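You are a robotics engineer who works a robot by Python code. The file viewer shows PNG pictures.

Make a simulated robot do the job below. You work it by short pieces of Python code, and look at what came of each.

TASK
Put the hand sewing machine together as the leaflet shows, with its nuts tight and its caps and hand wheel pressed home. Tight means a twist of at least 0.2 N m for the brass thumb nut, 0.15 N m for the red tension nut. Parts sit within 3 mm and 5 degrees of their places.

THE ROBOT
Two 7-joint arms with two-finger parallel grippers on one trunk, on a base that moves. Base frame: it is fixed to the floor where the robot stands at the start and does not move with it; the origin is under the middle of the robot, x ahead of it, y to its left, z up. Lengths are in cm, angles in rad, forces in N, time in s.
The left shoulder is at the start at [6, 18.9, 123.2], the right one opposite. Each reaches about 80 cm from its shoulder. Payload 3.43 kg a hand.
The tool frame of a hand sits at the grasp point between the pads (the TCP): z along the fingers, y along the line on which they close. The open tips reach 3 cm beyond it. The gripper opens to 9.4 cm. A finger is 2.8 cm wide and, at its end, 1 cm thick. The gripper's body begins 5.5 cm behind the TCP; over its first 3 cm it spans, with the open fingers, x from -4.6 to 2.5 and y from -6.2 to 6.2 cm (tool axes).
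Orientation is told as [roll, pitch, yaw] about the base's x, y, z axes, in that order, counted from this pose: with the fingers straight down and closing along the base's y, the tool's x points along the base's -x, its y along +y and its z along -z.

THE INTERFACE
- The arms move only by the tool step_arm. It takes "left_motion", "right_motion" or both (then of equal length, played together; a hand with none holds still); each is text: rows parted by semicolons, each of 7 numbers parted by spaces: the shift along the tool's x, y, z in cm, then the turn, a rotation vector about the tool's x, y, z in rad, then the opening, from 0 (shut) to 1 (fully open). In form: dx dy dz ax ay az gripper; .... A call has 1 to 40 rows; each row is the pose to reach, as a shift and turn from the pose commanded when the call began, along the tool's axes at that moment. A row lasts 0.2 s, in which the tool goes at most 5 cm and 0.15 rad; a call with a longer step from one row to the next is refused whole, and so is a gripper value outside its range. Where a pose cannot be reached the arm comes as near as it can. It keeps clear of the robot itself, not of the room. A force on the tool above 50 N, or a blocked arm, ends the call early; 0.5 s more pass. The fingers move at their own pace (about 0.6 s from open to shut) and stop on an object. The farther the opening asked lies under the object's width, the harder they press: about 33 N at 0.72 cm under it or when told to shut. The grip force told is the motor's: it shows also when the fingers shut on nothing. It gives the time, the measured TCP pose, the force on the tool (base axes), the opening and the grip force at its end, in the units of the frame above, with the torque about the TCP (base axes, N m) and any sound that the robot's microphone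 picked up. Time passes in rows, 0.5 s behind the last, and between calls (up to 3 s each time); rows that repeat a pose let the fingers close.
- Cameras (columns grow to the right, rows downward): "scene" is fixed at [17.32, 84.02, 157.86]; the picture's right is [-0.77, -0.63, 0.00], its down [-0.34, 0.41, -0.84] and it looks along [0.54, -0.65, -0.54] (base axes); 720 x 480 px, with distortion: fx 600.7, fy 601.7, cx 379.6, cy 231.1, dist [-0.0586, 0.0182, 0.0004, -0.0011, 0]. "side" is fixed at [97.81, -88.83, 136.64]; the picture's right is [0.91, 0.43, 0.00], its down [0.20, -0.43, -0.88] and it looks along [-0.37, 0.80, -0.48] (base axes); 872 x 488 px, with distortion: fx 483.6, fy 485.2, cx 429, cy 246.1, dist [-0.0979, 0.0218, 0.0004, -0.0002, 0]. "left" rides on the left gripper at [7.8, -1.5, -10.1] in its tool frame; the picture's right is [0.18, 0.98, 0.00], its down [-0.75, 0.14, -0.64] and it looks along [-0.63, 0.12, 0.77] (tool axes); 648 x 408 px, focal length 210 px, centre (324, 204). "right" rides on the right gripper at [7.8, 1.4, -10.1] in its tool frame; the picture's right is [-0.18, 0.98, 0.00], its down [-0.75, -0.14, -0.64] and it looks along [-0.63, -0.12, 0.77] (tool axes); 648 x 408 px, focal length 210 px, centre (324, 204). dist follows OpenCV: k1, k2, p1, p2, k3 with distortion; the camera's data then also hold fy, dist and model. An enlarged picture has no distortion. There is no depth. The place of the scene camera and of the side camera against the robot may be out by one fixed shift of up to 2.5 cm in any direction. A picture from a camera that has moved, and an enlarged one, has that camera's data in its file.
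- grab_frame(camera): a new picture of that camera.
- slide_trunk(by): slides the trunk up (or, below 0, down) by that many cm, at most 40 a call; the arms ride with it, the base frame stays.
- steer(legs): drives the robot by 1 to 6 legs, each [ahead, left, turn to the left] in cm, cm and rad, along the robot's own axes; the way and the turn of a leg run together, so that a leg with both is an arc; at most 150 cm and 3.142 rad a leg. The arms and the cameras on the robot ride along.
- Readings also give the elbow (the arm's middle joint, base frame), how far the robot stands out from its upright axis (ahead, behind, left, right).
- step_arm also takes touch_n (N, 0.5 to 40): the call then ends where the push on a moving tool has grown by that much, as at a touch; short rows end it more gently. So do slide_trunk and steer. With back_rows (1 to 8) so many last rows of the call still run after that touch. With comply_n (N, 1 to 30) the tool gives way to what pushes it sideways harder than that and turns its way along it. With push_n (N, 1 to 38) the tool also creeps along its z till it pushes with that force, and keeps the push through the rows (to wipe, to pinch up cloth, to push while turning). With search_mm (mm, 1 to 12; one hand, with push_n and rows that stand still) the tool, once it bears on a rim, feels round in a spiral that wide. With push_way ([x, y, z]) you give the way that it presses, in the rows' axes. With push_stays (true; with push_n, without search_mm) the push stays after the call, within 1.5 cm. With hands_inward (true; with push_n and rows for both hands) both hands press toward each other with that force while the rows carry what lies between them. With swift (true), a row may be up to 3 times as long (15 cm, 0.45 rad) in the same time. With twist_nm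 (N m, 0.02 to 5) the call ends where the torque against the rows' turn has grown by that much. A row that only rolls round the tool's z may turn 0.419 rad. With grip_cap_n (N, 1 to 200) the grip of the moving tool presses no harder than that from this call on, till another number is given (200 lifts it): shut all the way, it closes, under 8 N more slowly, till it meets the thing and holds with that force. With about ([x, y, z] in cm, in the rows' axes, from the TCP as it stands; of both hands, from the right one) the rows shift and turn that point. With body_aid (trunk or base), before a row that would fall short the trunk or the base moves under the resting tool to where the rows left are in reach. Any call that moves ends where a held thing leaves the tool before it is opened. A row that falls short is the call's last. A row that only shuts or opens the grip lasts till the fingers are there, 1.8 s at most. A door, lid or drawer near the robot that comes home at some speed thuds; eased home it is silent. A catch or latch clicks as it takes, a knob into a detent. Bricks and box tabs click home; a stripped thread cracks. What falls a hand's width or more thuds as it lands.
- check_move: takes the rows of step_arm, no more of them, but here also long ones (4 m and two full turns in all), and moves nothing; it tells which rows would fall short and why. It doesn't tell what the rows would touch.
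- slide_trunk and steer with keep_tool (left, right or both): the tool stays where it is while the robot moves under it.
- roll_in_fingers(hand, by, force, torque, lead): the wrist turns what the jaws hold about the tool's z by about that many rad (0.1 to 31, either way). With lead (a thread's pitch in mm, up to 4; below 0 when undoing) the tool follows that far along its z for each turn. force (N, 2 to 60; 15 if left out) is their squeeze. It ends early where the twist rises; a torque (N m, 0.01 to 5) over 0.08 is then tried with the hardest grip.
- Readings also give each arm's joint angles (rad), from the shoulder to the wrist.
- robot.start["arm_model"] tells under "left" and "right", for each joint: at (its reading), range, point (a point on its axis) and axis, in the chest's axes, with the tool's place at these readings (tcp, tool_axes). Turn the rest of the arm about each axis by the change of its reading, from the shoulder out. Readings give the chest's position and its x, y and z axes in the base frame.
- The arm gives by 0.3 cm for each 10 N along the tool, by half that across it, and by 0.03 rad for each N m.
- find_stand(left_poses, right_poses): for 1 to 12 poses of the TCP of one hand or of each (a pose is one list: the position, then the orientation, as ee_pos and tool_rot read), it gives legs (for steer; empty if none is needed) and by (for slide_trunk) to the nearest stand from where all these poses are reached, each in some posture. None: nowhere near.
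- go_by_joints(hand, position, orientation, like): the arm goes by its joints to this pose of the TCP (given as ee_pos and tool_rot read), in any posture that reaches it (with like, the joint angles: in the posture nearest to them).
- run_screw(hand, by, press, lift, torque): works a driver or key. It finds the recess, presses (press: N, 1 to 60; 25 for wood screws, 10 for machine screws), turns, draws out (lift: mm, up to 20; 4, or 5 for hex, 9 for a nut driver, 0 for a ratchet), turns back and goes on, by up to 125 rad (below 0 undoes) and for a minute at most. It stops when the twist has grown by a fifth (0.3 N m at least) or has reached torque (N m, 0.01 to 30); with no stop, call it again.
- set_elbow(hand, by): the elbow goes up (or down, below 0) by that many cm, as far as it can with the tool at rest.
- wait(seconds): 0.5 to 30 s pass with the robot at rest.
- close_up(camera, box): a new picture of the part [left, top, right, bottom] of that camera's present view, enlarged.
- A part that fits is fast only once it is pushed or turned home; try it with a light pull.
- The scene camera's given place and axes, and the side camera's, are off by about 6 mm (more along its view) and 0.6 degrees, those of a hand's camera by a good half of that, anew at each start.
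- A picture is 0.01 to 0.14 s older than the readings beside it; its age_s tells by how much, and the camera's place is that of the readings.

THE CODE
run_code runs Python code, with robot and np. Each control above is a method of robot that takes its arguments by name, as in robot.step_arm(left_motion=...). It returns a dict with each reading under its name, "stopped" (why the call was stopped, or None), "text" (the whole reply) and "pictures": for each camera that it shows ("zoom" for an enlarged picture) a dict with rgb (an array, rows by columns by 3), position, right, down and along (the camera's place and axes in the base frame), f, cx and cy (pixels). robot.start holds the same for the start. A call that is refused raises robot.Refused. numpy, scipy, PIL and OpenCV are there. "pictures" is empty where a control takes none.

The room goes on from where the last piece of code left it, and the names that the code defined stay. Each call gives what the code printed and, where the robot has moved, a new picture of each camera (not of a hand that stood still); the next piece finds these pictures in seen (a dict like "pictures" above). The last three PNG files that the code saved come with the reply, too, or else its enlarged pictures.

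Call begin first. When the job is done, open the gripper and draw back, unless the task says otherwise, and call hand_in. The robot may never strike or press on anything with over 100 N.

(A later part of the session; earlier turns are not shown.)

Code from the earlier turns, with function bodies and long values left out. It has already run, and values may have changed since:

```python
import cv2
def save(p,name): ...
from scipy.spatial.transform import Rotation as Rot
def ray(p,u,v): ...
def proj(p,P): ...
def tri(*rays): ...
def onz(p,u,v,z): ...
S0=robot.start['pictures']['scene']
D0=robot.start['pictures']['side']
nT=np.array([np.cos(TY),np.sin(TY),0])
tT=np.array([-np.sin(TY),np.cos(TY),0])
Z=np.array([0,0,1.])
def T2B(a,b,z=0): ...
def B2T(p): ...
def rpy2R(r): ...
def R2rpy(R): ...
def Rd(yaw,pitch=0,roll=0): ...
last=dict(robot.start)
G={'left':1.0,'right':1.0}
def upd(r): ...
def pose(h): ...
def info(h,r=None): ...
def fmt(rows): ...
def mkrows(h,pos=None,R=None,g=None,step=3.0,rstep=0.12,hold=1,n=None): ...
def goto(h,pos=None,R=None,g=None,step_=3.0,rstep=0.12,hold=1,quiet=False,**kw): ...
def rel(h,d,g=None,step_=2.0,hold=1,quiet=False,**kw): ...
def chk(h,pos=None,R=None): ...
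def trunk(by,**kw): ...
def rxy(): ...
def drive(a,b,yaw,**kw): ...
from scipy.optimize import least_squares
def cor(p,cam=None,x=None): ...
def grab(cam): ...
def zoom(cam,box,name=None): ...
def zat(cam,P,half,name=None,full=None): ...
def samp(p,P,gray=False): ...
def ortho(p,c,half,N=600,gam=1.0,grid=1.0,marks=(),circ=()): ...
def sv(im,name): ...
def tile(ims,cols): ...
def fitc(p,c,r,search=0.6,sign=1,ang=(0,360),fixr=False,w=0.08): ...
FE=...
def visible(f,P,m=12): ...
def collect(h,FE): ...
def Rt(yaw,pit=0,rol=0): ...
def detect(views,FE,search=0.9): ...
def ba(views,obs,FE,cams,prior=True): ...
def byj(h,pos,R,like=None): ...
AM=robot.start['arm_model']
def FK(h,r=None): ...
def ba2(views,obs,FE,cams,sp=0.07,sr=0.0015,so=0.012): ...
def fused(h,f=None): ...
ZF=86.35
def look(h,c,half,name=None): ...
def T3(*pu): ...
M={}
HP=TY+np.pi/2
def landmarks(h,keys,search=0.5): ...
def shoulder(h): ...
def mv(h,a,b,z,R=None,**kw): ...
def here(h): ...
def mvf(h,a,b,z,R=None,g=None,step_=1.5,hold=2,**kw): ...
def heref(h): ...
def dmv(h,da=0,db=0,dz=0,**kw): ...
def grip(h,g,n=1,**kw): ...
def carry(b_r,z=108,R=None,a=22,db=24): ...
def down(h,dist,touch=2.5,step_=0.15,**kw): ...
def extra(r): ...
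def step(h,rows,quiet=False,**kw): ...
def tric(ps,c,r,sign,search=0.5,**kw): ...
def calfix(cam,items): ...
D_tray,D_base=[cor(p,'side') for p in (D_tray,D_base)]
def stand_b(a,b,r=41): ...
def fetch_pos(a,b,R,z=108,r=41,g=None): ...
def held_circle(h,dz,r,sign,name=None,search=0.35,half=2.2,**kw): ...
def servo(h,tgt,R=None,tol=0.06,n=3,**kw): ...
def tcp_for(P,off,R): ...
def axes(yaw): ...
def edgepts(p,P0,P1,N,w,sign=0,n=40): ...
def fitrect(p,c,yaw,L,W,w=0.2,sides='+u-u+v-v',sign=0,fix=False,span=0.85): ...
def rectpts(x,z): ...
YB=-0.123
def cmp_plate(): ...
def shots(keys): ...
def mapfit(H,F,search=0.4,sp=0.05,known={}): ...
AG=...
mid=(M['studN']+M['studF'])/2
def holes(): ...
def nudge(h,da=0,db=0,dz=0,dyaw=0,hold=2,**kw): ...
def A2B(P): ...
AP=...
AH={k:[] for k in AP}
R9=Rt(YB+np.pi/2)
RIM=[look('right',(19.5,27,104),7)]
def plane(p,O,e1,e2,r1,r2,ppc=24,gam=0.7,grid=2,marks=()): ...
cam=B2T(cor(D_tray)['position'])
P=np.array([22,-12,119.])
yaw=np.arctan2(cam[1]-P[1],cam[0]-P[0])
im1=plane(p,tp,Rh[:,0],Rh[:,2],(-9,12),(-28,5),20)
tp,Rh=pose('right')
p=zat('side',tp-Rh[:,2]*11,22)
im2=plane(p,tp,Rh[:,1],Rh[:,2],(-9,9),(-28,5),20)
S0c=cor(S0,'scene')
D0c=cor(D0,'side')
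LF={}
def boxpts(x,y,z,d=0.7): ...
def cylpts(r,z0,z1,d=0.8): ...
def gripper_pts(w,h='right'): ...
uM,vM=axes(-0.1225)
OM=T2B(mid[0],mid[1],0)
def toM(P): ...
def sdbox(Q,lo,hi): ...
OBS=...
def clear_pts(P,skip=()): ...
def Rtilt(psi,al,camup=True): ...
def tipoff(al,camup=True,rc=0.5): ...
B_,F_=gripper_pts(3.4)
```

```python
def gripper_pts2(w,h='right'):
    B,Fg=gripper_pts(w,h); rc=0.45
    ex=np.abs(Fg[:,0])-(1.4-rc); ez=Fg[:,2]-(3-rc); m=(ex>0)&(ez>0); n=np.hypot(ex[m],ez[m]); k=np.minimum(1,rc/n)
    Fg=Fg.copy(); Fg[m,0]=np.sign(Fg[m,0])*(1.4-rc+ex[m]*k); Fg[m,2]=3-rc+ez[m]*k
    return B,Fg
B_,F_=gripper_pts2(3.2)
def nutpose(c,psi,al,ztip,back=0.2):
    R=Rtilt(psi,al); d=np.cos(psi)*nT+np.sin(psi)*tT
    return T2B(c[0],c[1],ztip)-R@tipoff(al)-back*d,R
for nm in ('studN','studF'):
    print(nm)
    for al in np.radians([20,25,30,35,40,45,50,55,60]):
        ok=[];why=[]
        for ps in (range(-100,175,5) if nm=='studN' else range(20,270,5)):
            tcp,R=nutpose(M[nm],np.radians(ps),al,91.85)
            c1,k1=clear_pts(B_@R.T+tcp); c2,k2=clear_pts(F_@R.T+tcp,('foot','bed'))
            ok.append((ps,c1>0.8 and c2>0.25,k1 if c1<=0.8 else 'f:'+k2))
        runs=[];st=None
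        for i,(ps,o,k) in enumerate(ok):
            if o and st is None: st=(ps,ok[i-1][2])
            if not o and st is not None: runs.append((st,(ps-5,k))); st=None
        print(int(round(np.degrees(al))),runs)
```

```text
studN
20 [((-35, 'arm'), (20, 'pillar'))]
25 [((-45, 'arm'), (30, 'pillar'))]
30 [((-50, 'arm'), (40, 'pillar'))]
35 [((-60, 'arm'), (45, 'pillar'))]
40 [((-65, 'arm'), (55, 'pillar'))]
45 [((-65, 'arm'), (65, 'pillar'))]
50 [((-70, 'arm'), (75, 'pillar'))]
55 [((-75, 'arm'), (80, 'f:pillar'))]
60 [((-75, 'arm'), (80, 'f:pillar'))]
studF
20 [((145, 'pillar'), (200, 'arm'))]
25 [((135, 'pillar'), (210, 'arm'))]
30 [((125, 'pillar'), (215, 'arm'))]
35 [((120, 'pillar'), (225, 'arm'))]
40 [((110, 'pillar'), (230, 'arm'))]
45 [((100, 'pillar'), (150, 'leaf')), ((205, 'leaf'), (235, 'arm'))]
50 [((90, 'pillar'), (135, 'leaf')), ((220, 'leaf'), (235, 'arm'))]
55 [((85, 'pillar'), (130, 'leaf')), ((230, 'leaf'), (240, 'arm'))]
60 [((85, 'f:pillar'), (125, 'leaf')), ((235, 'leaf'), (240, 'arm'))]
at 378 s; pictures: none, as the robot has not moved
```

```python
def fk_chest(h,q,links=False):
    m=AM[h]; dq=np.array(q)-np.array(m['at']); R=np.eye(3); t=np.zeros(3); L=[]
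    for i in range(7):
        ax=np.array(m['axis'][i]); ax/=np.linalg.norm(ax); pt=np.array(m['point'][i]); L.append(R@pt+t); Ri=Rot.from_rotvec(ax*dq[i]).as_matrix()
        t=t+R@(pt-Ri@pt); R=R@Ri
    out=(R@np.array(m['tcp'])+t, R@np.array(m['tool_axes']).T)
    return out+(np.array(L),) if links else out
def ik(h,P,R,chest,q0,j3=0.3):
    "chest=(a,b,z,heading)"
    C=T2B(*chest[:3]); Rc=Rot.from_rotvec(Z*chest[3]).as_matrix(); p=Rc.T@(P-C); Rl=Rc.T@R; lo,hi=np.array(AM[h]['range']).T
    def res(q):
        a,b=fk_chest(h,q); return np.r_[a-p,20*Rot.from_matrix(b.T@Rl).as_rotvec(),0.05*(q[2]-j3)]
    s=least_squares(res,np.clip(q0,lo+1e-3,hi-1e-3),bounds=(lo,hi)); return s.x,np.abs(s.fun[:6]).max()
def sweep(nm,psis,al,chest,q0):
    print(nm,'chest',chest)
    for ps in psis:
        tcp,R=nutpose(M[nm],np.radians(ps),np.radians(al),91.85); q0,e=ik('right',tcp,R,chest,q0); print('  ',ps,q0,round(e,2))
sweep('studN',[-7,33,-7,-47],35,(-52,18,117,HP),[1.5,0.4,0.3,1.7,0,0.3,0])
sweep('studN',[-7,33,-7,-47],35,(-56,18,112,HP),[1.5,0.4,0.3,1.7,0,0.3,0])
sweep('studN',[-7,33,-7,-47],35,(-26,-20,118,HP),[0.2,0.4,0.3,1.7,0,0.3,0])
sweep('studF',[173,213,173,133],35,(-23.5,16,138,HP),[1.5,1.2,0.3,1.3,0,0.8,-2.9])
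sweep('studF',[173,213,173,133],35,(-23.5,8,138,HP),[1.5,1.2,0.3,1.3,0,0.8,-2.9])
sweep('studF',[173,213,173,133],35,(-23.5,0,138,HP),[1.0,1.2,0.3,1.3,1.0,0.8,-2.5])
sweep('studF',[173,213,173,133],35,(-23.5,8,138,HP),[1.5,1.2,0.3,1.3,-2.5,-0.8,0])
```

```text
studN chest (-52, 18, 117, 1.3717963267948965)
   -7 [ 1.492  0.605  0.3    1.986 -2.818  0.369 -0.138] 0.0
   33 [ 1.732  0.636  0.3    1.888 -1.206 -0.425 -2.608] 0.0
   -7 [ 1.492  0.605  0.3    1.986 -2.818  0.369 -0.138] 0.0
   -47 [ 1.301  0.681  0.3    1.756 -1.418  0.541 -0.745] 0.0
studN chest (-56, 18, 112, 1.3717963267948965)
   -7 [ 1.5    0.523  0.3    1.829 -2.362  0.157 -0.615] 0.0
   33 [ 1.716  0.567  0.3    1.724 -1.731 -0.393 -2.021] 0.0
   -7 [ 1.5    0.523  0.3    1.829 -2.362  0.157 -0.615] 0.0
   -47 [ 1.326  0.627  0.3    1.585 -1.097  0.599 -1.15 ] 0.0
studN chest (-26, -20, 118, 1.3717963267948965)
   -7 [ 0.185  0.75   0.3    1.635 -1.049  0.721 -0.73 ] 0.0
   33 [ 0.288  0.636  0.3    1.984 -2.153  0.462 -0.326] 0.0
   -7 [ 0.185  0.75   0.3    1.635 -1.049  0.721 -0.73 ] 0.0
   -47 [ 0.244  1.109 -0.215  1.636 -0.604  0.96  -0.576] 1.45
studF chest (-23.5, 16, 138, 1.3717963267948965)
   173 [1.569 1.355 0.3   1.189 0.09  0.907 0.047] 0.0
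   213 [ 1.363  1.34   0.3    1.247 -0.278  0.853 -0.12 ] 0.0
   173 [1.569 1.355 0.3   1.189 0.09  0.907 0.047] 0.0
   133 [1.767 1.316 0.3   1.354 0.51  0.756 0.147] 0.0
studF chest (-23.5, 8, 138, 1.3717963267948965)
   173 [1.382 1.367 0.3   1.145 0.22  0.929 0.124] 0.0
   213 [ 1.182  1.376  0.3    1.113 -0.131  0.959 -0.078] 0.0
   173 [1.382 1.367 0.3   1.145 0.22  0.929 0.124] 0.0
   133 [1.561 1.309 0.3   1.39  0.702 0.714 0.162] 0.0
studF chest (-23.5, 0, 138, 1.3717963267948965)
   173 [ 1.207  1.606 -0.137  1.295  0.333  0.96   0.213] 0.0
   213 [ 1.025  1.635 -0.215  1.321 -0.021  0.96  -0.013] 1.04
   173 [ 1.207  1.606 -0.137  1.295  0.333  0.96   0.213] 0.0
   133 [1.356 1.317 0.3   1.347 0.85  0.716 0.234] 0.0
studF chest (-23.5, 8, 138, 1.3717963267948965)
   173 [ 1.438  1.574 -0.215  1.582 -2.774 -0.767  3.002] 2.32
   213 [ 1.289  1.517 -0.215  1.709 -2.862 -0.576  2.661] 5.37
   173 [ 1.438  1.574 -0.215  1.582 -2.774 -0.767  3.002] 2.32
   133 [ 1.582  1.539 -0.215  1.803 -2.2   -0.595  3.002] 1.66
at 378 s; pictures: none, as the robot has not moved
```

```python
sweep('studN',[-47,-27,-7,13,33],35,(-26,-18,128,HP),[0.2,0.8,0.3,1.6,-1,0.7,-0.7])
sweep('studN',[-47,-27,-7,13,33],35,(-24,-18,124,HP),[0.2,0.8,0.3,1.6,-1,0.7,-0.7])
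sweep('studN',[-47,-27,-7,13,33],35,(-26,-14,122,HP),[0.2,0.8,0.3,1.6,-1,0.7,-0.7])
sweep('studF',[213,193,173,153,133],35,(-22.5,18,140,HP),[1.5,1.2,0.3,1.3,0,0.8,0])
sweep('studF',[213,193,173,153,133],33,(-22.5,18,137,HP),[1.5,1.2,0.3,1.3,0,0.8,0])
```

```text
studN chest (-26, -18, 128, 1.3717963267948965)
   -47 [ 0.245  1.386 -0.212  1.467 -0.626  0.96  -0.511] 0.1
   -27 [ 0.205  1.07   0.3    1.378 -0.883  0.798 -0.545] 0.0
   -7 [ 0.194  1.008  0.3    1.596 -1.31   0.634 -0.408] 0.0
   13 [ 0.225  0.969  0.3    1.783 -1.9    0.577 -0.148] 0.0
   33 [ 0.306  0.951  0.3    1.923 -2.481  0.636  0.034] 0.0
studN chest (-24, -18, 124, 1.3717963267948965)
   -47 [ 0.205  1.258 -0.214  1.59  -0.603  0.96  -0.495] 0.35
   -27 [ 0.159  0.95   0.3    1.466 -0.83   0.832 -0.561] 0.0
   -7 [ 0.144  0.885  0.3    1.679 -1.215  0.658 -0.466] 0.0
   13 [ 0.169  0.839  0.3    1.868 -1.773  0.571 -0.232] 0.0
   33 [ 0.245  0.815  0.3    2.014 -2.379  0.601 -0.015] 0.0
studN chest (-26, -14, 122, 1.3717963267948965)
   -47 [ 0.266  0.904  0.3    1.466 -0.65   0.937 -0.5  ] 0.0
   -27 [ 0.225  0.837  0.3    1.668 -0.944  0.757 -0.486] 0.0
   -7 [ 0.216  0.783  0.3    1.864 -1.388  0.62  -0.338] 0.0
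   13 [ 0.253  0.747  0.3    2.038 -1.976  0.586 -0.091] 0.0
   33 [ 0.35   0.732  0.3    2.168 -2.543  0.658  0.057] 0.0
studF chest (-22.5, 18, 140, 1.3717963267948965)
   213 [ 1.407  1.389  0.3    1.247 -0.325  0.803 -0.113] 0.0
   193 [ 1.511  1.405  0.3    1.181 -0.126  0.864 -0.055] 0.0
   173 [1.617 1.408 0.3   1.17  0.056 0.875 0.026] 0.0
   153 [1.723 1.396 0.3   1.217 0.246 0.831 0.097] 0.0
   133 [1.823 1.375 0.3   1.312 0.472 0.745 0.123] 0.0
studF chest (-22.5, 18, 137, 1.3717963267948965)
   213 [ 1.414  1.272  0.3    1.392 -0.334  0.742 -0.106] 0.0
   193 [ 1.513  1.285  0.3    1.333 -0.129  0.798 -0.052] 0.0
   173 [1.616 1.287 0.3   1.323 0.057 0.807 0.025] 0.0
   153 [1.717 1.277 0.3   1.365 0.252 0.768 0.092] 0.0
   133 [1.814 1.26  0.3   1.451 0.486 0.689 0.113] 0.0
at 378 s; pictures: none, as the robot has not moved
```

```python
mv('right',14,-8,113,Rt(0.6),hold=0)
drive(-26,-62,HP); trunk(-7)
mv('right',8,-24,106,Rt(1.8),hold=0,g=0.42)
mv('right',8,-24,104,Rt(np.pi),hold=2); print(last['right_joint angles'])
c=M['nutA']; NA=[look('right',c,2)]
AL=np.radians(35)
tcp,R=nutpose(c,0.0,AL,95)
goto('right',tcp,R,rstep=0.06,hold=3,quiet=True); print(last['right_joint angles']); info('right')
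NA.append(look('right',c,2,'a.png'))
NA+= [cor(v) for v in []]
M['nutA']=tric(NA,c,0.333,1,0.4)
```

```text
robot at [-25.926 -62.131] 1.375 None
chest [13.25, -65.86, 124.41] None
[0.443, 0.403, 0.415, 1.866, 0.002, 0.457, -2.012]
[0.003, 0.314, 1.005, 1.55, -1.206, 0.654, -0.454]
right pos [50.53, -34.6, 98.11] rpy [-0.001, 0.605, 2.946] F [-1.2, -0.1, -0.9] M [-0.01, 0.0, 0.01] w 3.89 gf 0.1 stop: None
[  5.399 -24.057  87.829] res [0. 0.] r [np.float64(0.332), np.float64(0.332)] score [np.float64(0.86), np.float64(1.0)]
at 392 s; pictures: scene, right, left, side, a.png
```

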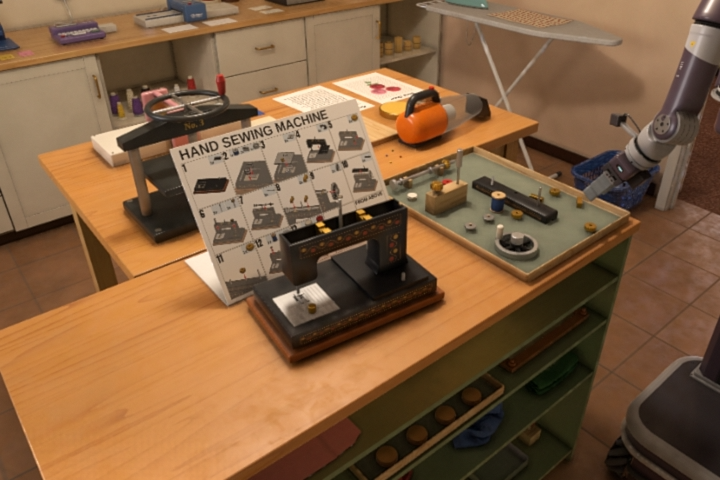

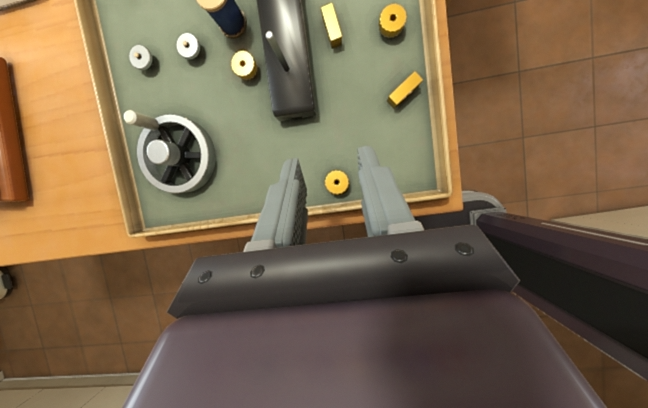

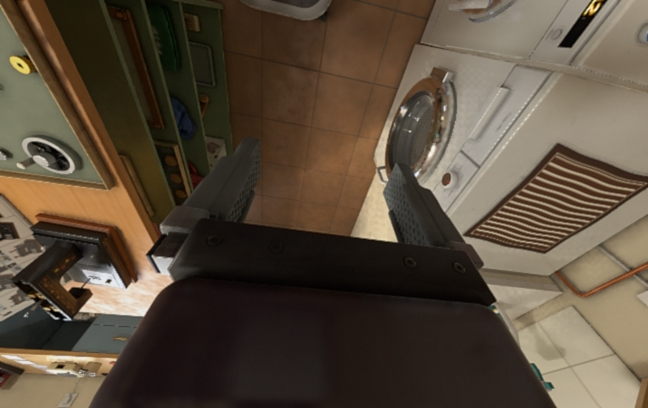

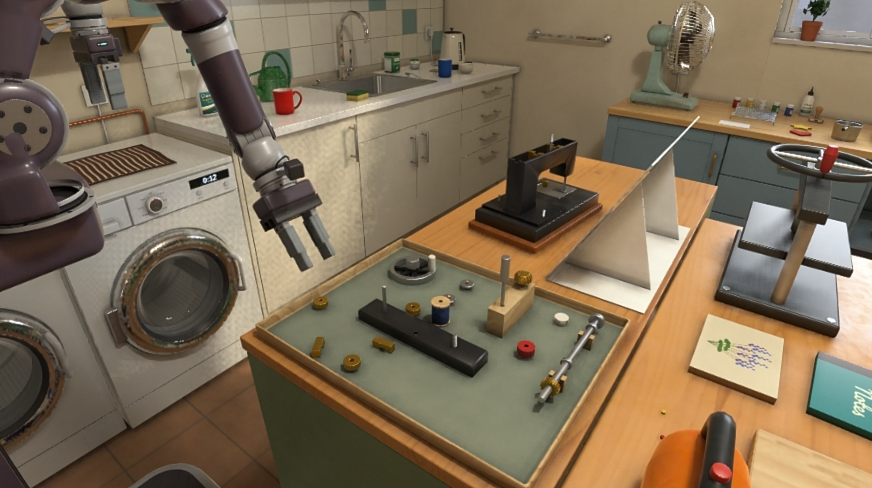

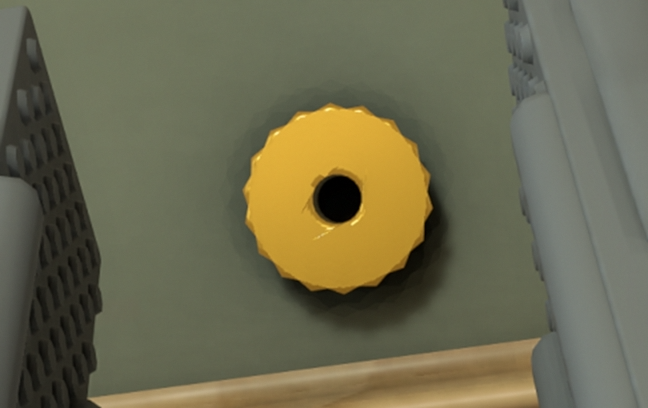

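```python
ims=[]
for k,c in (('A',M['nutA']),('B',M['nutB']),('C',FE['nutC'][:3])):
    for cam in ('side','scene'):
        P=T2B(c[0],c[1],87); p=zat(cam,P,2.5); d=P-p['position']; d[2]=0; d/=np.linalg.norm(d); e1=np.cross(d,Z)
        ims.append(plane(p,T2B(c[0],c[1],ZF)-d*1.25,e1,-Z,(-2,2),(-3.2,0.8),70,0.6,0.5))
sv(tile([ims[i] for i in (0,2,4,1,3,5)],3),'a.png')
for k,c in (('A',M['nutA']),('B',M['nutB']),('C',FE['nutC'][:3])):
    p=look('right',c,2); f=fitc(p,(c[0],c[1],87.72),0.333,0.4,1); print(k,f,fitc(p,(f[0],f[1],87.72),1.22,0.05,-1))
```

```text
A [  5.4   -24.052   0.334   0.      1.   ] [  5.392 -24.048   1.242   0.009   0.867]
B [ 20.618 -31.694   0.333   0.      0.99 ] [ 20.609 -31.685   1.214   0.005   0.765]
C [ 19.466 -15.674   0.335   0.      0.998] [ 19.461 -15.674   1.221   0.006   0.948]
at 392 s; pictures: a.png
```

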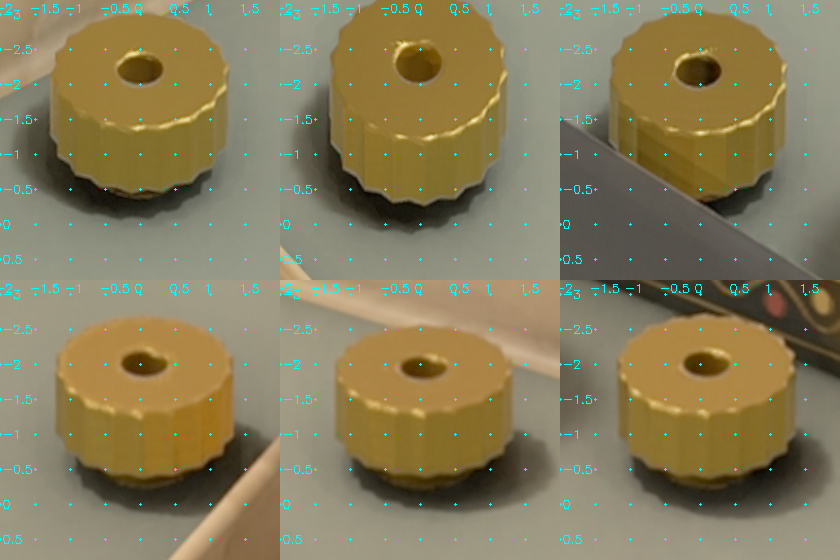

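```python
M['nutA']=np.array([5.4,-24.05,87.72]); M['nutB']=np.array([20.6,-31.69,87.72]); M['nutC']=np.array([19.5,-15.69,87.72])
def pick_nut(c,psi):
    tcp,R=nutpose(c,psi,AL,ZF+0.28); tcp=tcp-R[:,1]*0.05
    goto('right',tcp+Z*3,R,g=0.4,hold=1,quiet=True)
    servo('right',B2T(tcp),R,touch_n=4)
    grip('right',0.15,grip_cap_n=200); pf,Rh,_=fused('right'); dz=pf[2]-87.72
    dmv('right',dz=1.5,step_=0.5); dmv('right',dz=4,hold=3); info('right')
    t=here('right'); p=look('right',(c[0],c[1],t[2]-dz),2.2); tp,Rh=p['pose']; f=fitc(p,(c[0],c[1],tp[2]-dz),0.333,0.5,1); print(f)
    o=Rh.T@(T2B(f[0],f[1],tp[2]-dz)-tp); ax=Rh.T@Z; print('nut top in tool',o,'axis',ax)
    sv(ortho(p,(f[0],f[1],tp[2]-dz),2.2,400,0.8,0.5,circ=[f[:3],(f[0],f[1],1.25)]),'a.png')
    return o,ax
oN,axN=pick_nut(M['nutA'],0.0)
P=pose('right')[0]+pose('right')[1]@oN
b=zat('side',P,3,'b.png'); c_=zat('scene',P,3,'c.png')
```

```text
servo [  4.509 -24.024  89.743] err [ 0.005 -0.024  0.049]
right pos [50.49, -34.63, 89.72] rpy [0.003, 0.605, 2.94] F [-0.4, -0.4, 0.0] M [0.02, -0.02, 0.0] w 2.46 gf 33.0 stop: None
right pos [50.33, -34.68, 95.32] rpy [0.003, 0.605, 2.94] F [-0.2, 0.1, -0.4] M [0.01, -0.03, -0.01] w 2.46 gf 32.6 stop: None
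[  5.391 -24.135   0.341   0.004   0.688]
nut top in tool [-0.292  0.067  2.233] axis [ 0.569  0.002 -0.822]
at 400 s; pictures: scene, right, side, a.png, b.png, c.png
```

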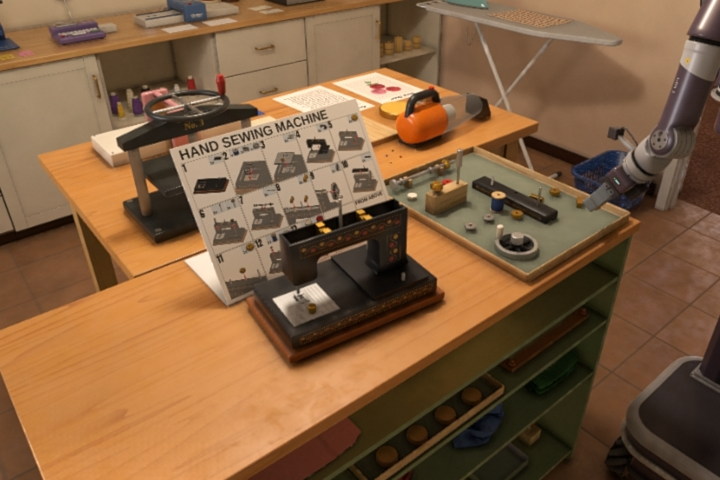

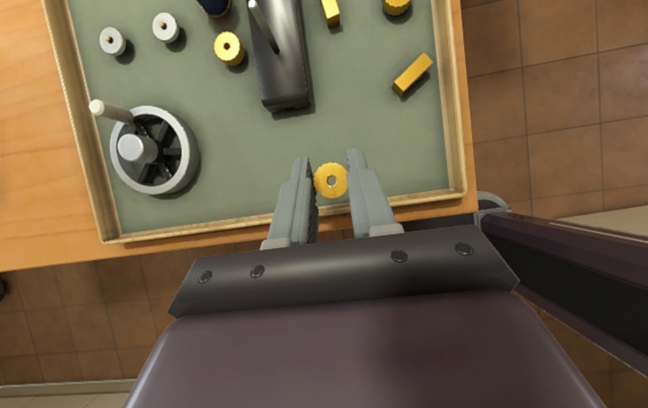

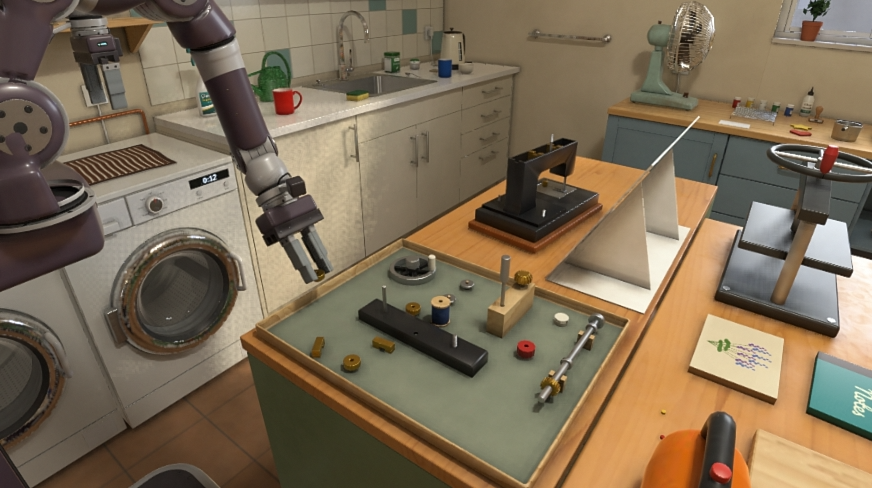

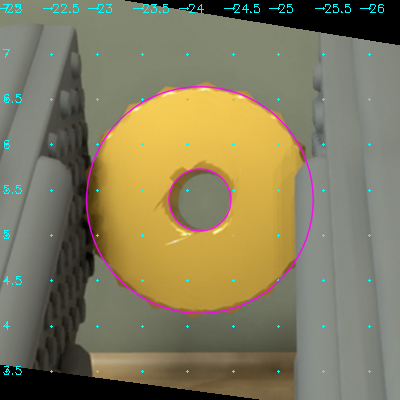

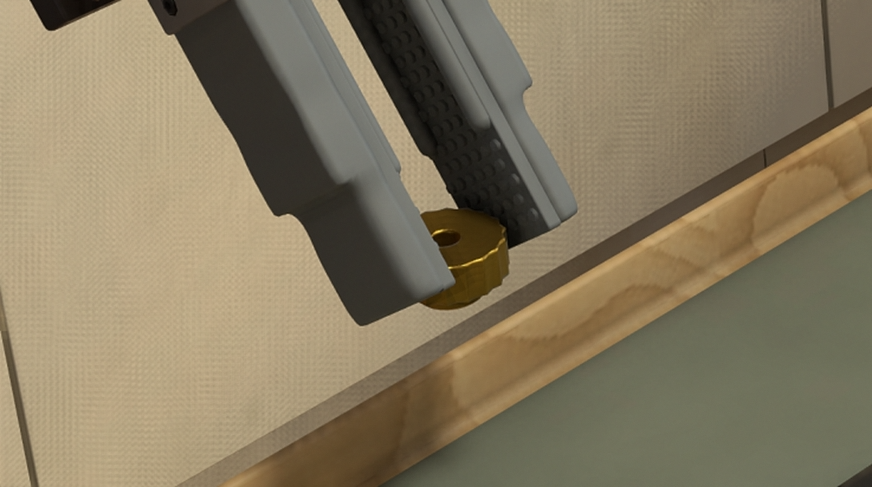

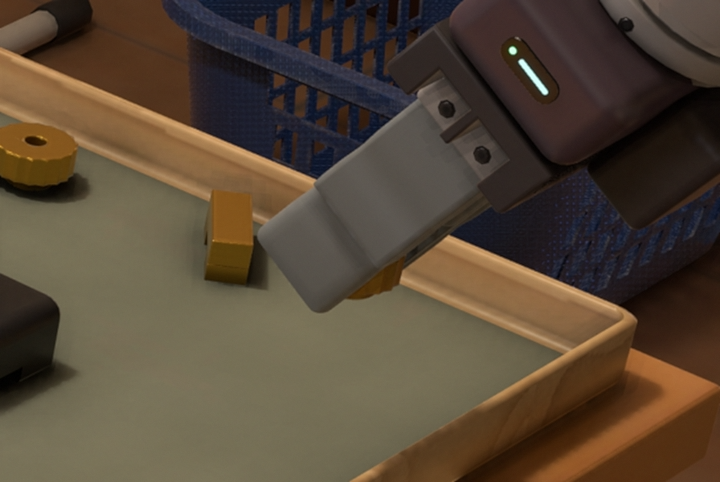

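```python
def psi_of(h='right'):
    z=pose(h)[1][:,2]; return np.arctan2(z@tT,z@nT)
def swing_rows(dpsi,g,rs=0.1,dz=0.0,h='right'):
    R=pose(h)[1]; ax=R.T@Z; n=int(max(1,np.ceil(abs(dpsi)/rs)))
    return [list(ax*dz*i/n)+list(ax*dpsi*i/n)+[g] for i in range(1,n+1)]
def swing(dpsi,o,g=None,rs=0.1,dz=0.0,hold=1,h='right',**kw):
    rows=swing_rows(dpsi,G[h] if g is None else g,rs,dz,h); return step(h,rows+[rows[-1]]*hold,quiet=True,about=[float(x) for x in o],**kw)
def nut_now(o,h='right'):
    pf,R,_=fused(h); return B2T(pf+R@o)
dmv('right',dz=5)
drive(-26,-13,HP)
print(nut_now(oN))
for d in (30,-35,-35,35):
    swing(np.radians(d),oN,hold=2); print(round(np.degrees(psi_of())),nut_now(oN),last['right_joint angles'],B2T(last['right_elbow']),pose('right')[1]@axN)
```

```text
robot at [-25.824 -14.277] 1.363 None
[ 5.987 23.283 98.296]
29 [ 5.922 23.255 98.322] [0.061, -0.021, 1.232, 1.684, -1.773, 0.504, -0.436] [ -6.071   7.457 142.47 ] [ 0.006 -0.001  1.   ]
-6 [ 5.877 23.257 98.368] [-0.002, 0.309, 0.911, 1.588, -1.061, 0.705, -0.518] [ -6.677  12.334 141.68 ] [-0.001 -0.005  1.   ]
-41 [ 5.943 23.206 98.332] [0.075, 0.548, 0.71, 1.396, -0.597, 0.96, -0.475] [ -4.584  15.765 139.3  ] [-0.004 -0.004  1.   ]
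-6 [ 6.005 23.233 98.303] [-0.002, 0.332, 0.881, 1.604, -1.066, 0.705, -0.511] [ -6.846  12.463 141.64 ] [-0.003 -0.001  1.   ]
at 412 s; pictures: scene, right, left, side
```

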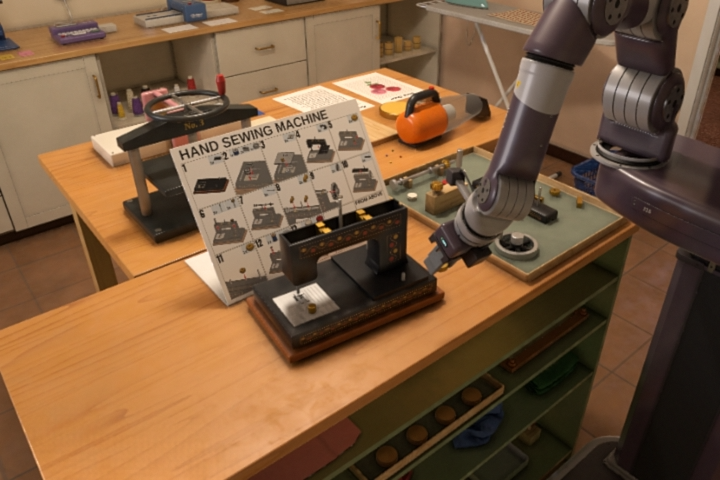

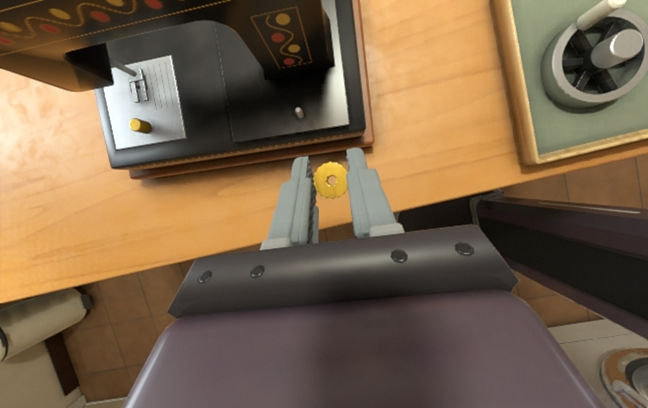

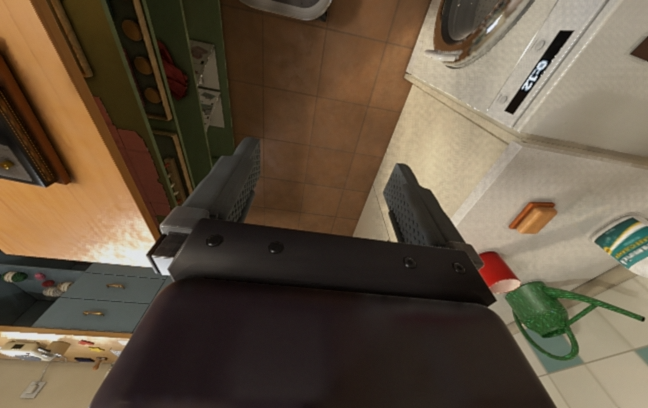

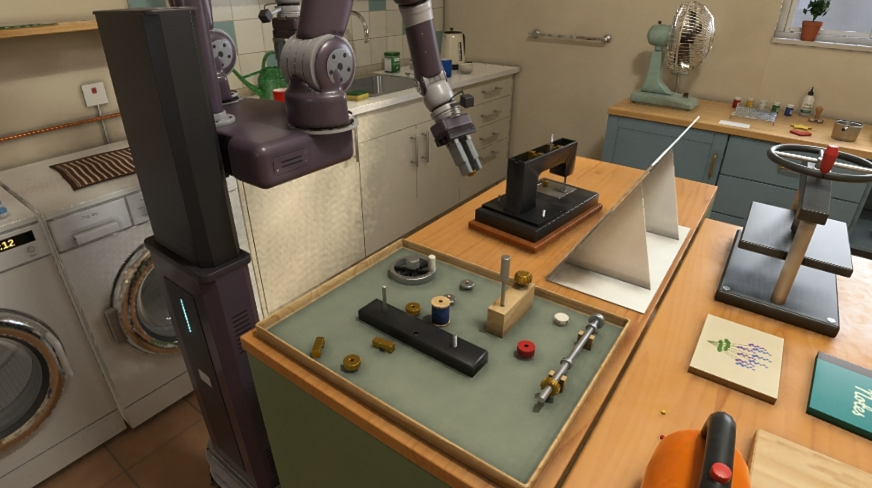

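```python
def clearance(h='right',w=None):
    tp,R=pose(h); B,Fg=gripper_pts2(w or last[h+'_gripper_width'],h); return clear_pts(B@R.T+tp),clear_pts(Fg@R.T+tp)
def nut_to(P,o,R=None,**kw):
    Rr=pose('right')[1] if R is None else R
    return servo('right',B2T(T2B(*P)-Rr@o),R,**kw)
sN=M['studN']
R=Rtilt(np.radians(-6),np.arcsin(axN[0]))
goto('right',T2B(sN[0]-2.5,sN[1],96)-R@oN,R,step_=1.5,hold=2,quiet=True,touch_n=4)
p=look('right',sN,1.5); f=fitc(p,sN,0.2,0.3,-1); print('stud',f)
nut_to((sN[0],sN[1],94.8),oN,R,touch_n=3); print(clearance())
swing(np.radians(34),oN,hold=2,touch_n=4); print(clearance(),last['right_joint angles'])
def through(o,stud,hgt=1.37,name='a.png',rh=0.333):
    t=nut_now(o); p=look('right',(t[0],t[1],t[2]-0.7),1.0); tp,Rh=p['pose']; top=B2T(tp+Rh@o)
    f=fitc(p,top,rh,0.15,0); s=fitc(p,(top[0],top[1],stud[2]),0.2,0.25,0,fixr=True)
    print('nut top',top,'fit',f,'stud',s,'-> diff',s[:2]-top[:2])
    sv(ortho(p,(top[0],top[1],stud[2]),0.8,400,0.8,0.2,marks=[top],circ=[(top[0],top[1],rh),s[:3]]),name); return s[:2]-top[:2]
d=through(oN,sN)
b=zat('scene',T2B(*sN),6,'b.png')
```

```text
stud [13.204 24.899  0.202  0.     0.966]
servo [11.975 25.235 96.852] err [-0.034 -0.008  0.05 ]
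((np.float64(5.499149497021011), 'pillar'), (np.float64(1.9288669837484296), 'pillar'))
((np.float64(2.8811798077418143), 'pillar'), (np.float64(1.028849936780266), 'pillar')) [0.295, 0.194, 1.234, 1.48, -2.051, 0.466, -0.367]
nut top [13.    25.033 94.768] fit [13.02  25.009  0.336  0.001  0.941] stud [13.136 25.017  0.2    0.023  0.923] -> diff [ 0.136 -0.017]
at 419 s; pictures: scene, right, side, a.png, b.png
```

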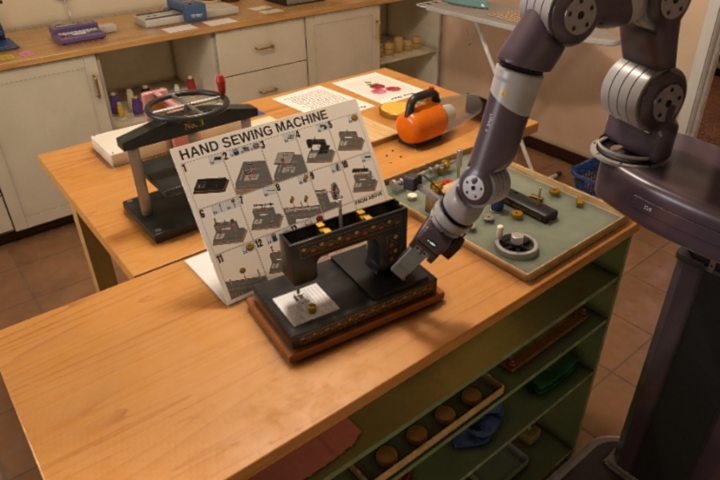

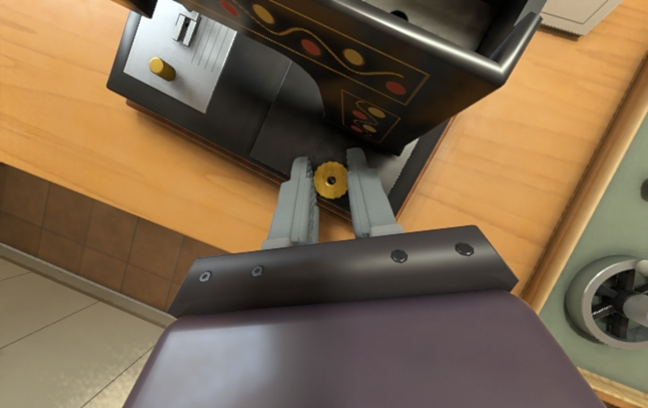

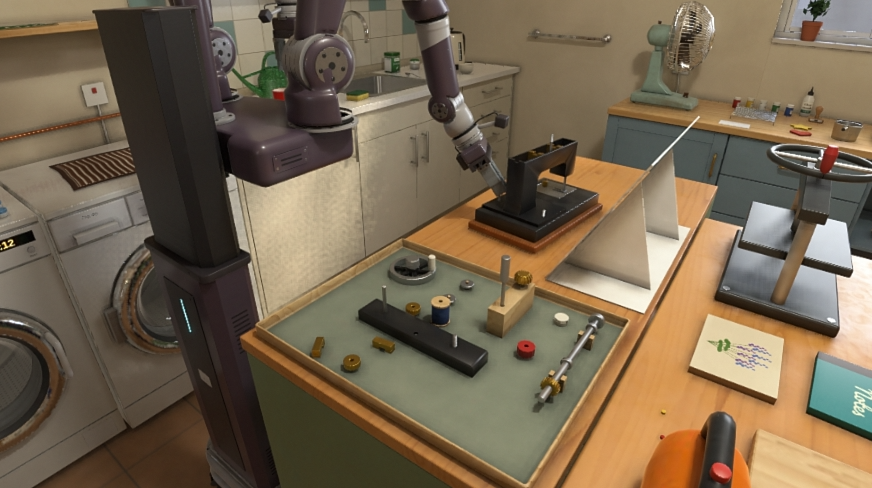

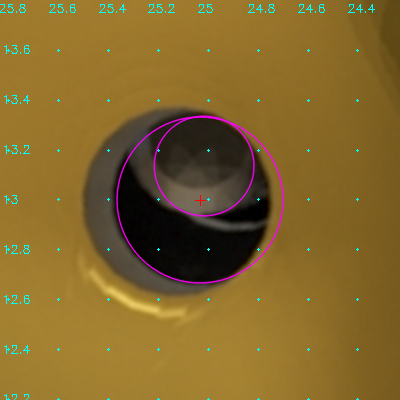

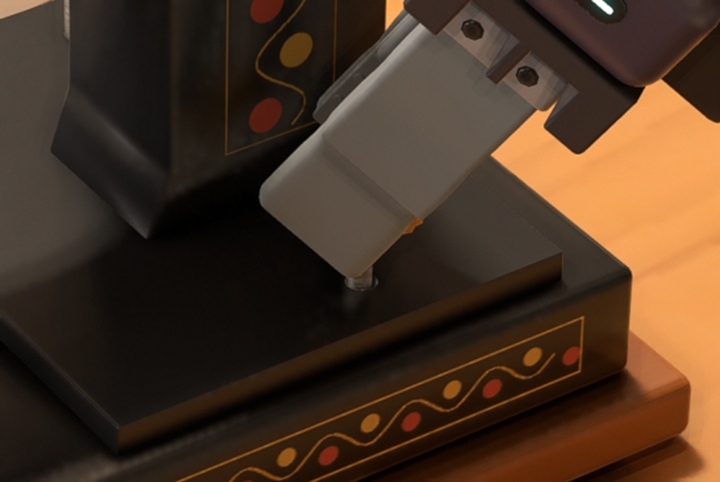

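```python
dmv('right',0.24,-0.03,0,hold=2)
d=through(oN,sN,name='b.png')
down('right',1.2,3.0,0.06); print(nut_now(oN))
d=through(oN,sN)
```

```text
nut top [13.249 25.038 94.878] fit [13.278 24.962  0.292  0.008  0.899] stud [13.194 25.185  0.2    0.019  0.866] -> diff [-0.055  0.148]
  stop: stopped in row 20 (right hand): the force on the tool changed by as much as was asked; the
at [12.319 24.634 95.548] F [-0.6, -1.2, -3.1] touched
[13.262 25.059 93.546]
nut top [13.262 25.059 93.546] fit [13.281 25.066  0.335  0.001  0.977] stud [13.274 25.078  0.2    0.004  0.979] -> diff [0.013 0.018]
at 424 s; pictures: scene, right, side, b.png, a.png
```

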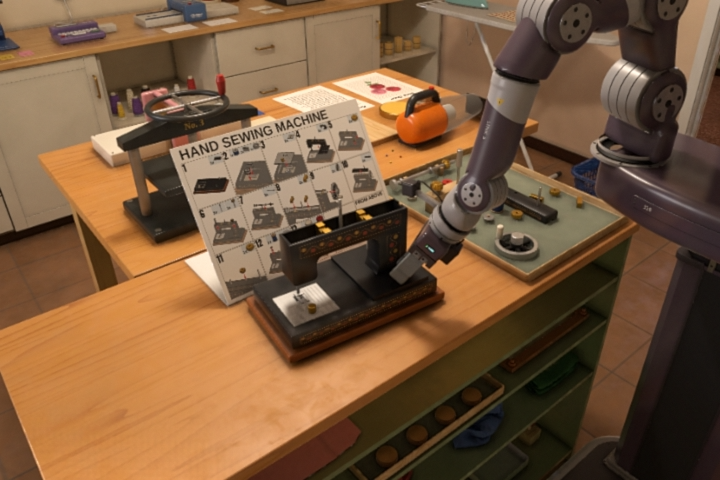

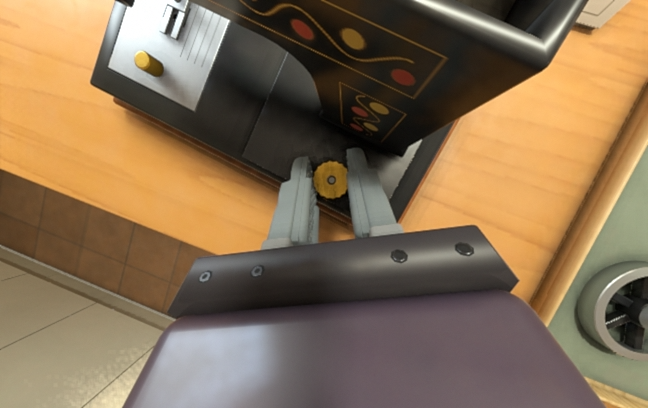

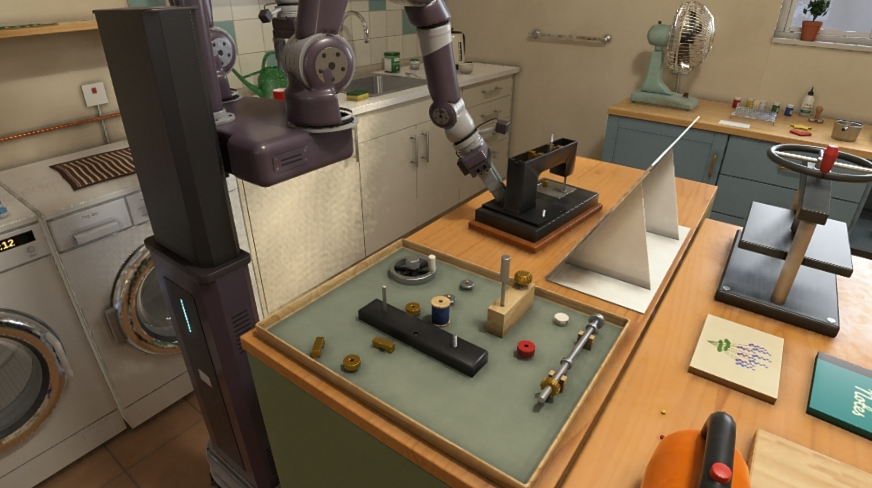

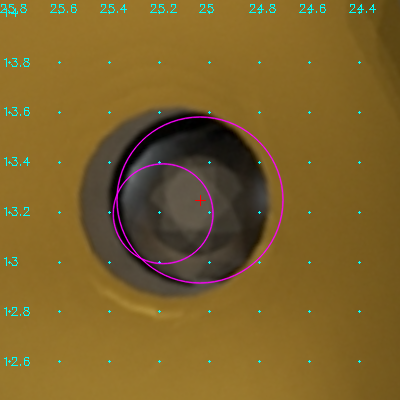

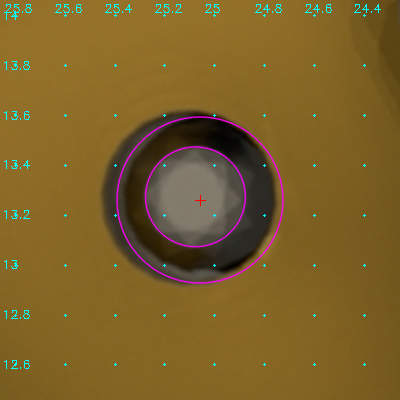

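```python
def ft(h='right',s=0.6):
    r=upd(robot.wait(seconds=s)); F=np.array(r[h+'_ft_force']); Mo=np.array(r[h+'_moment']); return np.array([F@nT,F@tT,F[2]]),np.array([Mo@nT,Mo@tT,Mo[2]])
print(ft()); print(last['text'])
r=swing(np.radians(-30),oN,rs=0.04,twist_nm=0.15,hold=2); print(round(np.degrees(psi_of())),nut_now(oN),ft())
r=swing(np.radians(-35),oN,rs=0.04,twist_nm=0.15,hold=2); print(round(np.degrees(psi_of())),nut_now(oN),ft(),clearance(),last['right_joint angles'])
b=zat('scene',T2B(*sN),4,'b.png'); a=zat('side',T2B(*sN),4,'a.png')
```

```text
(array([-1.198,  0.881, -2.7  ]), array([-0.033,  0.014,  0.02 ]))
time_s: 425.0
left_ee_pos: [9.32, 15.52, 119.97]
left_tool_rot: [-0.001, -0.003, 1.363]
left_ft_force: [0.5, -0.2, -0.5]
left_mean force: [0.17, 0.08, -0.27]
left_moment: [0.01, 0.0, -0.02]
left_gripper_width: 9.42
left_grip_force: 0.1
left_joint angles: [0.051, -0.126, 0.216, 2.215, 0.0, 0.834, -0.054]
left_elbow: [5.92, -6.49, 155.65]
right_ee_pos: [67.69, 11.6, 95.49]
right_tool_rot: [0.001, 0.606, -2.85]
right_ft_force: [-1.0, 1.1, -2.7]
right_mean force: [-0.95, 0.67, -2.55]
right_moment: [-0.03, 0.02, 0.02]
right_gripper_width: 2.46
right_grip_force: 32.9
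right_joint angles: [0.302, 0.227, 1.26, 1.435, -2.079, 0.469, -0.342]
right_elbow: [51.84, -0.06, 137.74]
trunk travel left (down, up): [-81.8, 17.2]
robot x, y, heading: [22.71, -18.9, 1.363]
stands out: [43.0, 26.3, 26.3, 41.3]
chest position: [22.6, -19.16, 124.7]
chest axes: [[0.2062, 0.9785, -0.0006], [-0.9785, 0.2062, 0.0002], [0.0003, 0.0006, 1.0]]
-2 [13.208 25.038 93.534] (array([-2.688,  0.682, -1.9  ]), array([-0.09 ,  0.145,  0.02 ]))
-37 [13.109 25.009 93.508] (array([-2.354,  0.545, -2.1  ]), array([-0.179,  0.127, -0.02 ])) ((np.float64(2.7424037091034767), 'arm'), (np.float64(0.8897669092312839), 'foot')) [0.23, 0.766, 0.649, 1.267, -0.742, 0.878, -0.56]
at 433 s; pictures: scene, right, side, b.png, a.png
```

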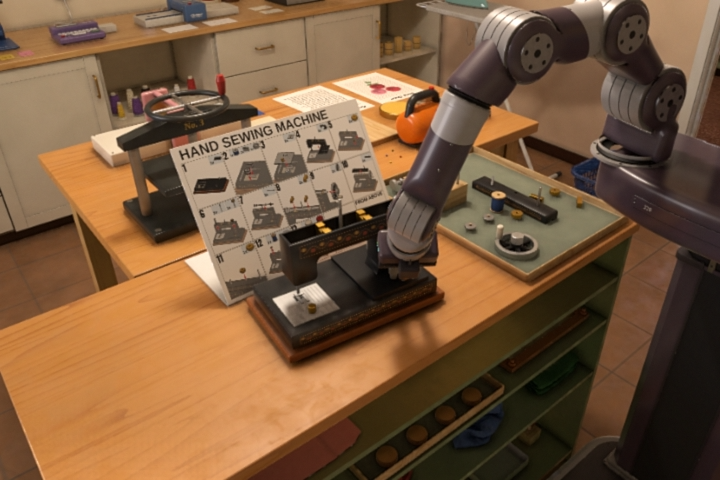

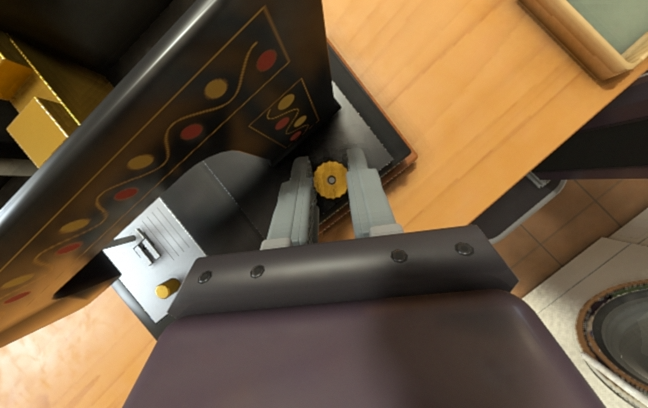

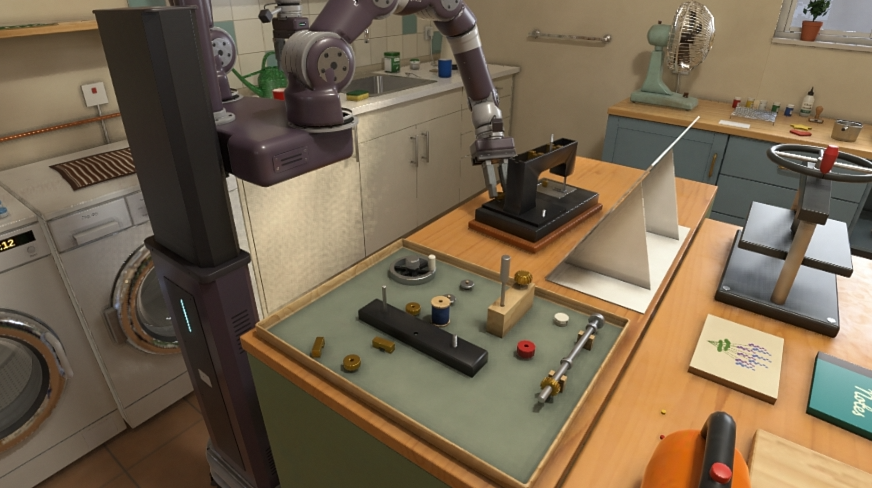

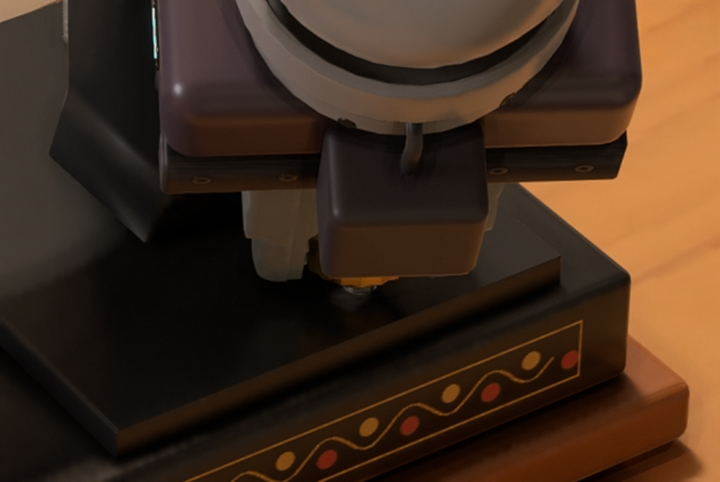

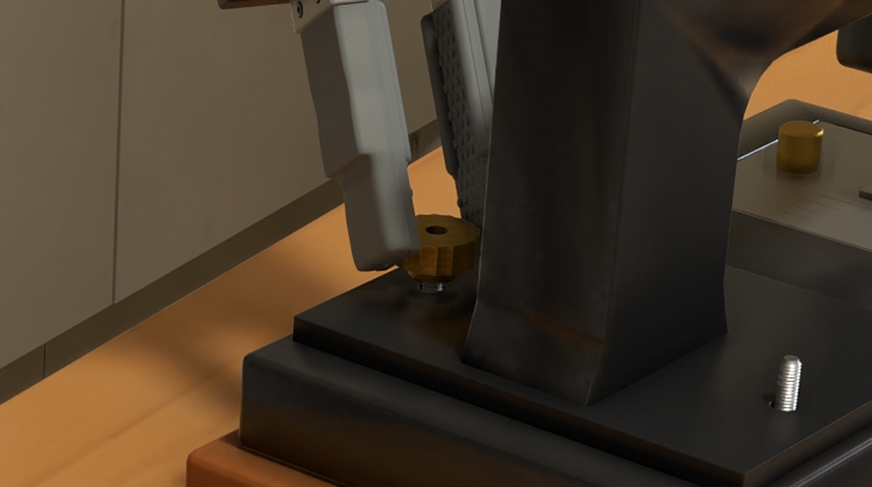

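```python
def z_on_axis(cam,c,r=0.333,sign=1,name=None):
    p=zat(cam,T2B(*c),2.0); f=fitc(p,c,r,0.45,sign); o=p['position']; d=T2B(f[0],f[1],c[2])-o; s=((T2B(*c)-o)[:2]@d[:2])/(d[:2]@d[:2])
    if name: save(p,name)
    return o[2]+s*d[2],f[4]
def center_on_nut(o,ztop,tol=0.05,r=0.333):
    for i in range(2):
        t=nut_now(o); p=look('right',(t[0],t[1],ztop),1.5); tp,Rh=p['pose']; top=B2T(tp+Rh@o)
        f=fitc(p,(top[0],top[1],ztop),r,0.4,0); e=np.array([f[0]-top[0],f[1]-top[1],ztop-top[2]])
        if f[4]<0.5 or np.linalg.norm(e[:2])>0.45: print('bad fit',f); return None
        if np.linalg.norm(e[:2])<tol+0.03*i and abs(e[2])<0.12: break
        dmv('right',*e,hold=1)
    return e
def stroke(o,ztop,psi0,psi1,cap=14,tw=0.12,rs=0.08):
    grip('right',0.35,1,quiet=True)
    r=swing(np.radians(psi0)-psi_wrap(psi0),o,rs=0.12,hold=1)
    e=center_on_nut(o,ztop)
    if e is None: return 'fit'
    grip('right',0.1,1,quiet=True,grip_cap_n=cap); a0=psi_wrap(psi0)
    r=swing(np.radians(psi1)-a0,o,rs=rs,twist_nm=tw,hold=2)
    F=np.array(r['right_ft_force']); print('turned %.0f'%np.degrees(psi_wrap(psi0)-a0),'e',e,'F',F,'M',r['right_moment'],'w',r['right_gripper_width'],'gf',r['right_grip_force'])
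    return r['stopped']
def psi_wrap(ref):
    p=psi_of(); return p+2*np.pi*np.round((np.radians(ref)-p)/(2*np.pi))
zs0=z_on_axis('side',(sN[0],sN[1],93.5)); print(zs0); zt=93.52
for i in range(3):
    s=stroke(oN,zt,30,-38); zz=z_on_axis('side',(sN[0],sN[1],zt),name='a.png'); print(zz)
    if zz[1]>0.5: zt=93.52+zz[0]-zs0[0]
    if s: break
```

```text
(np.float64(93.50421147308342), np.float64(0.9389930419528582))
turned -67 e [ 0.045  0.075 -0.032] F [-1.7  2.1 -0.6] M [-0.03, 0.14, -0.01] w 2.41 gf 11.6
(np.float64(93.49085942681384), np.float64(0.9277194583617671))
turned -68 e [-0.059  0.047  0.089] F [-1.2  0.2  1.5] M [-0.07, 0.11, -0.03] w 2.44 gf 11.8
(np.float64(93.46917733885991), np.float64(0.914834616689263))
turned -68 e [ 0.024 -0.102 -0.023] F [ 1.   0.9 -0.1] M [0.0, 0.09, 0.03] w 2.45 gf 12.1
(np.float64(93.45268280901843), np.float64(0.9255641480162071))
at 462 s; pictures: scene, side, a.png
```

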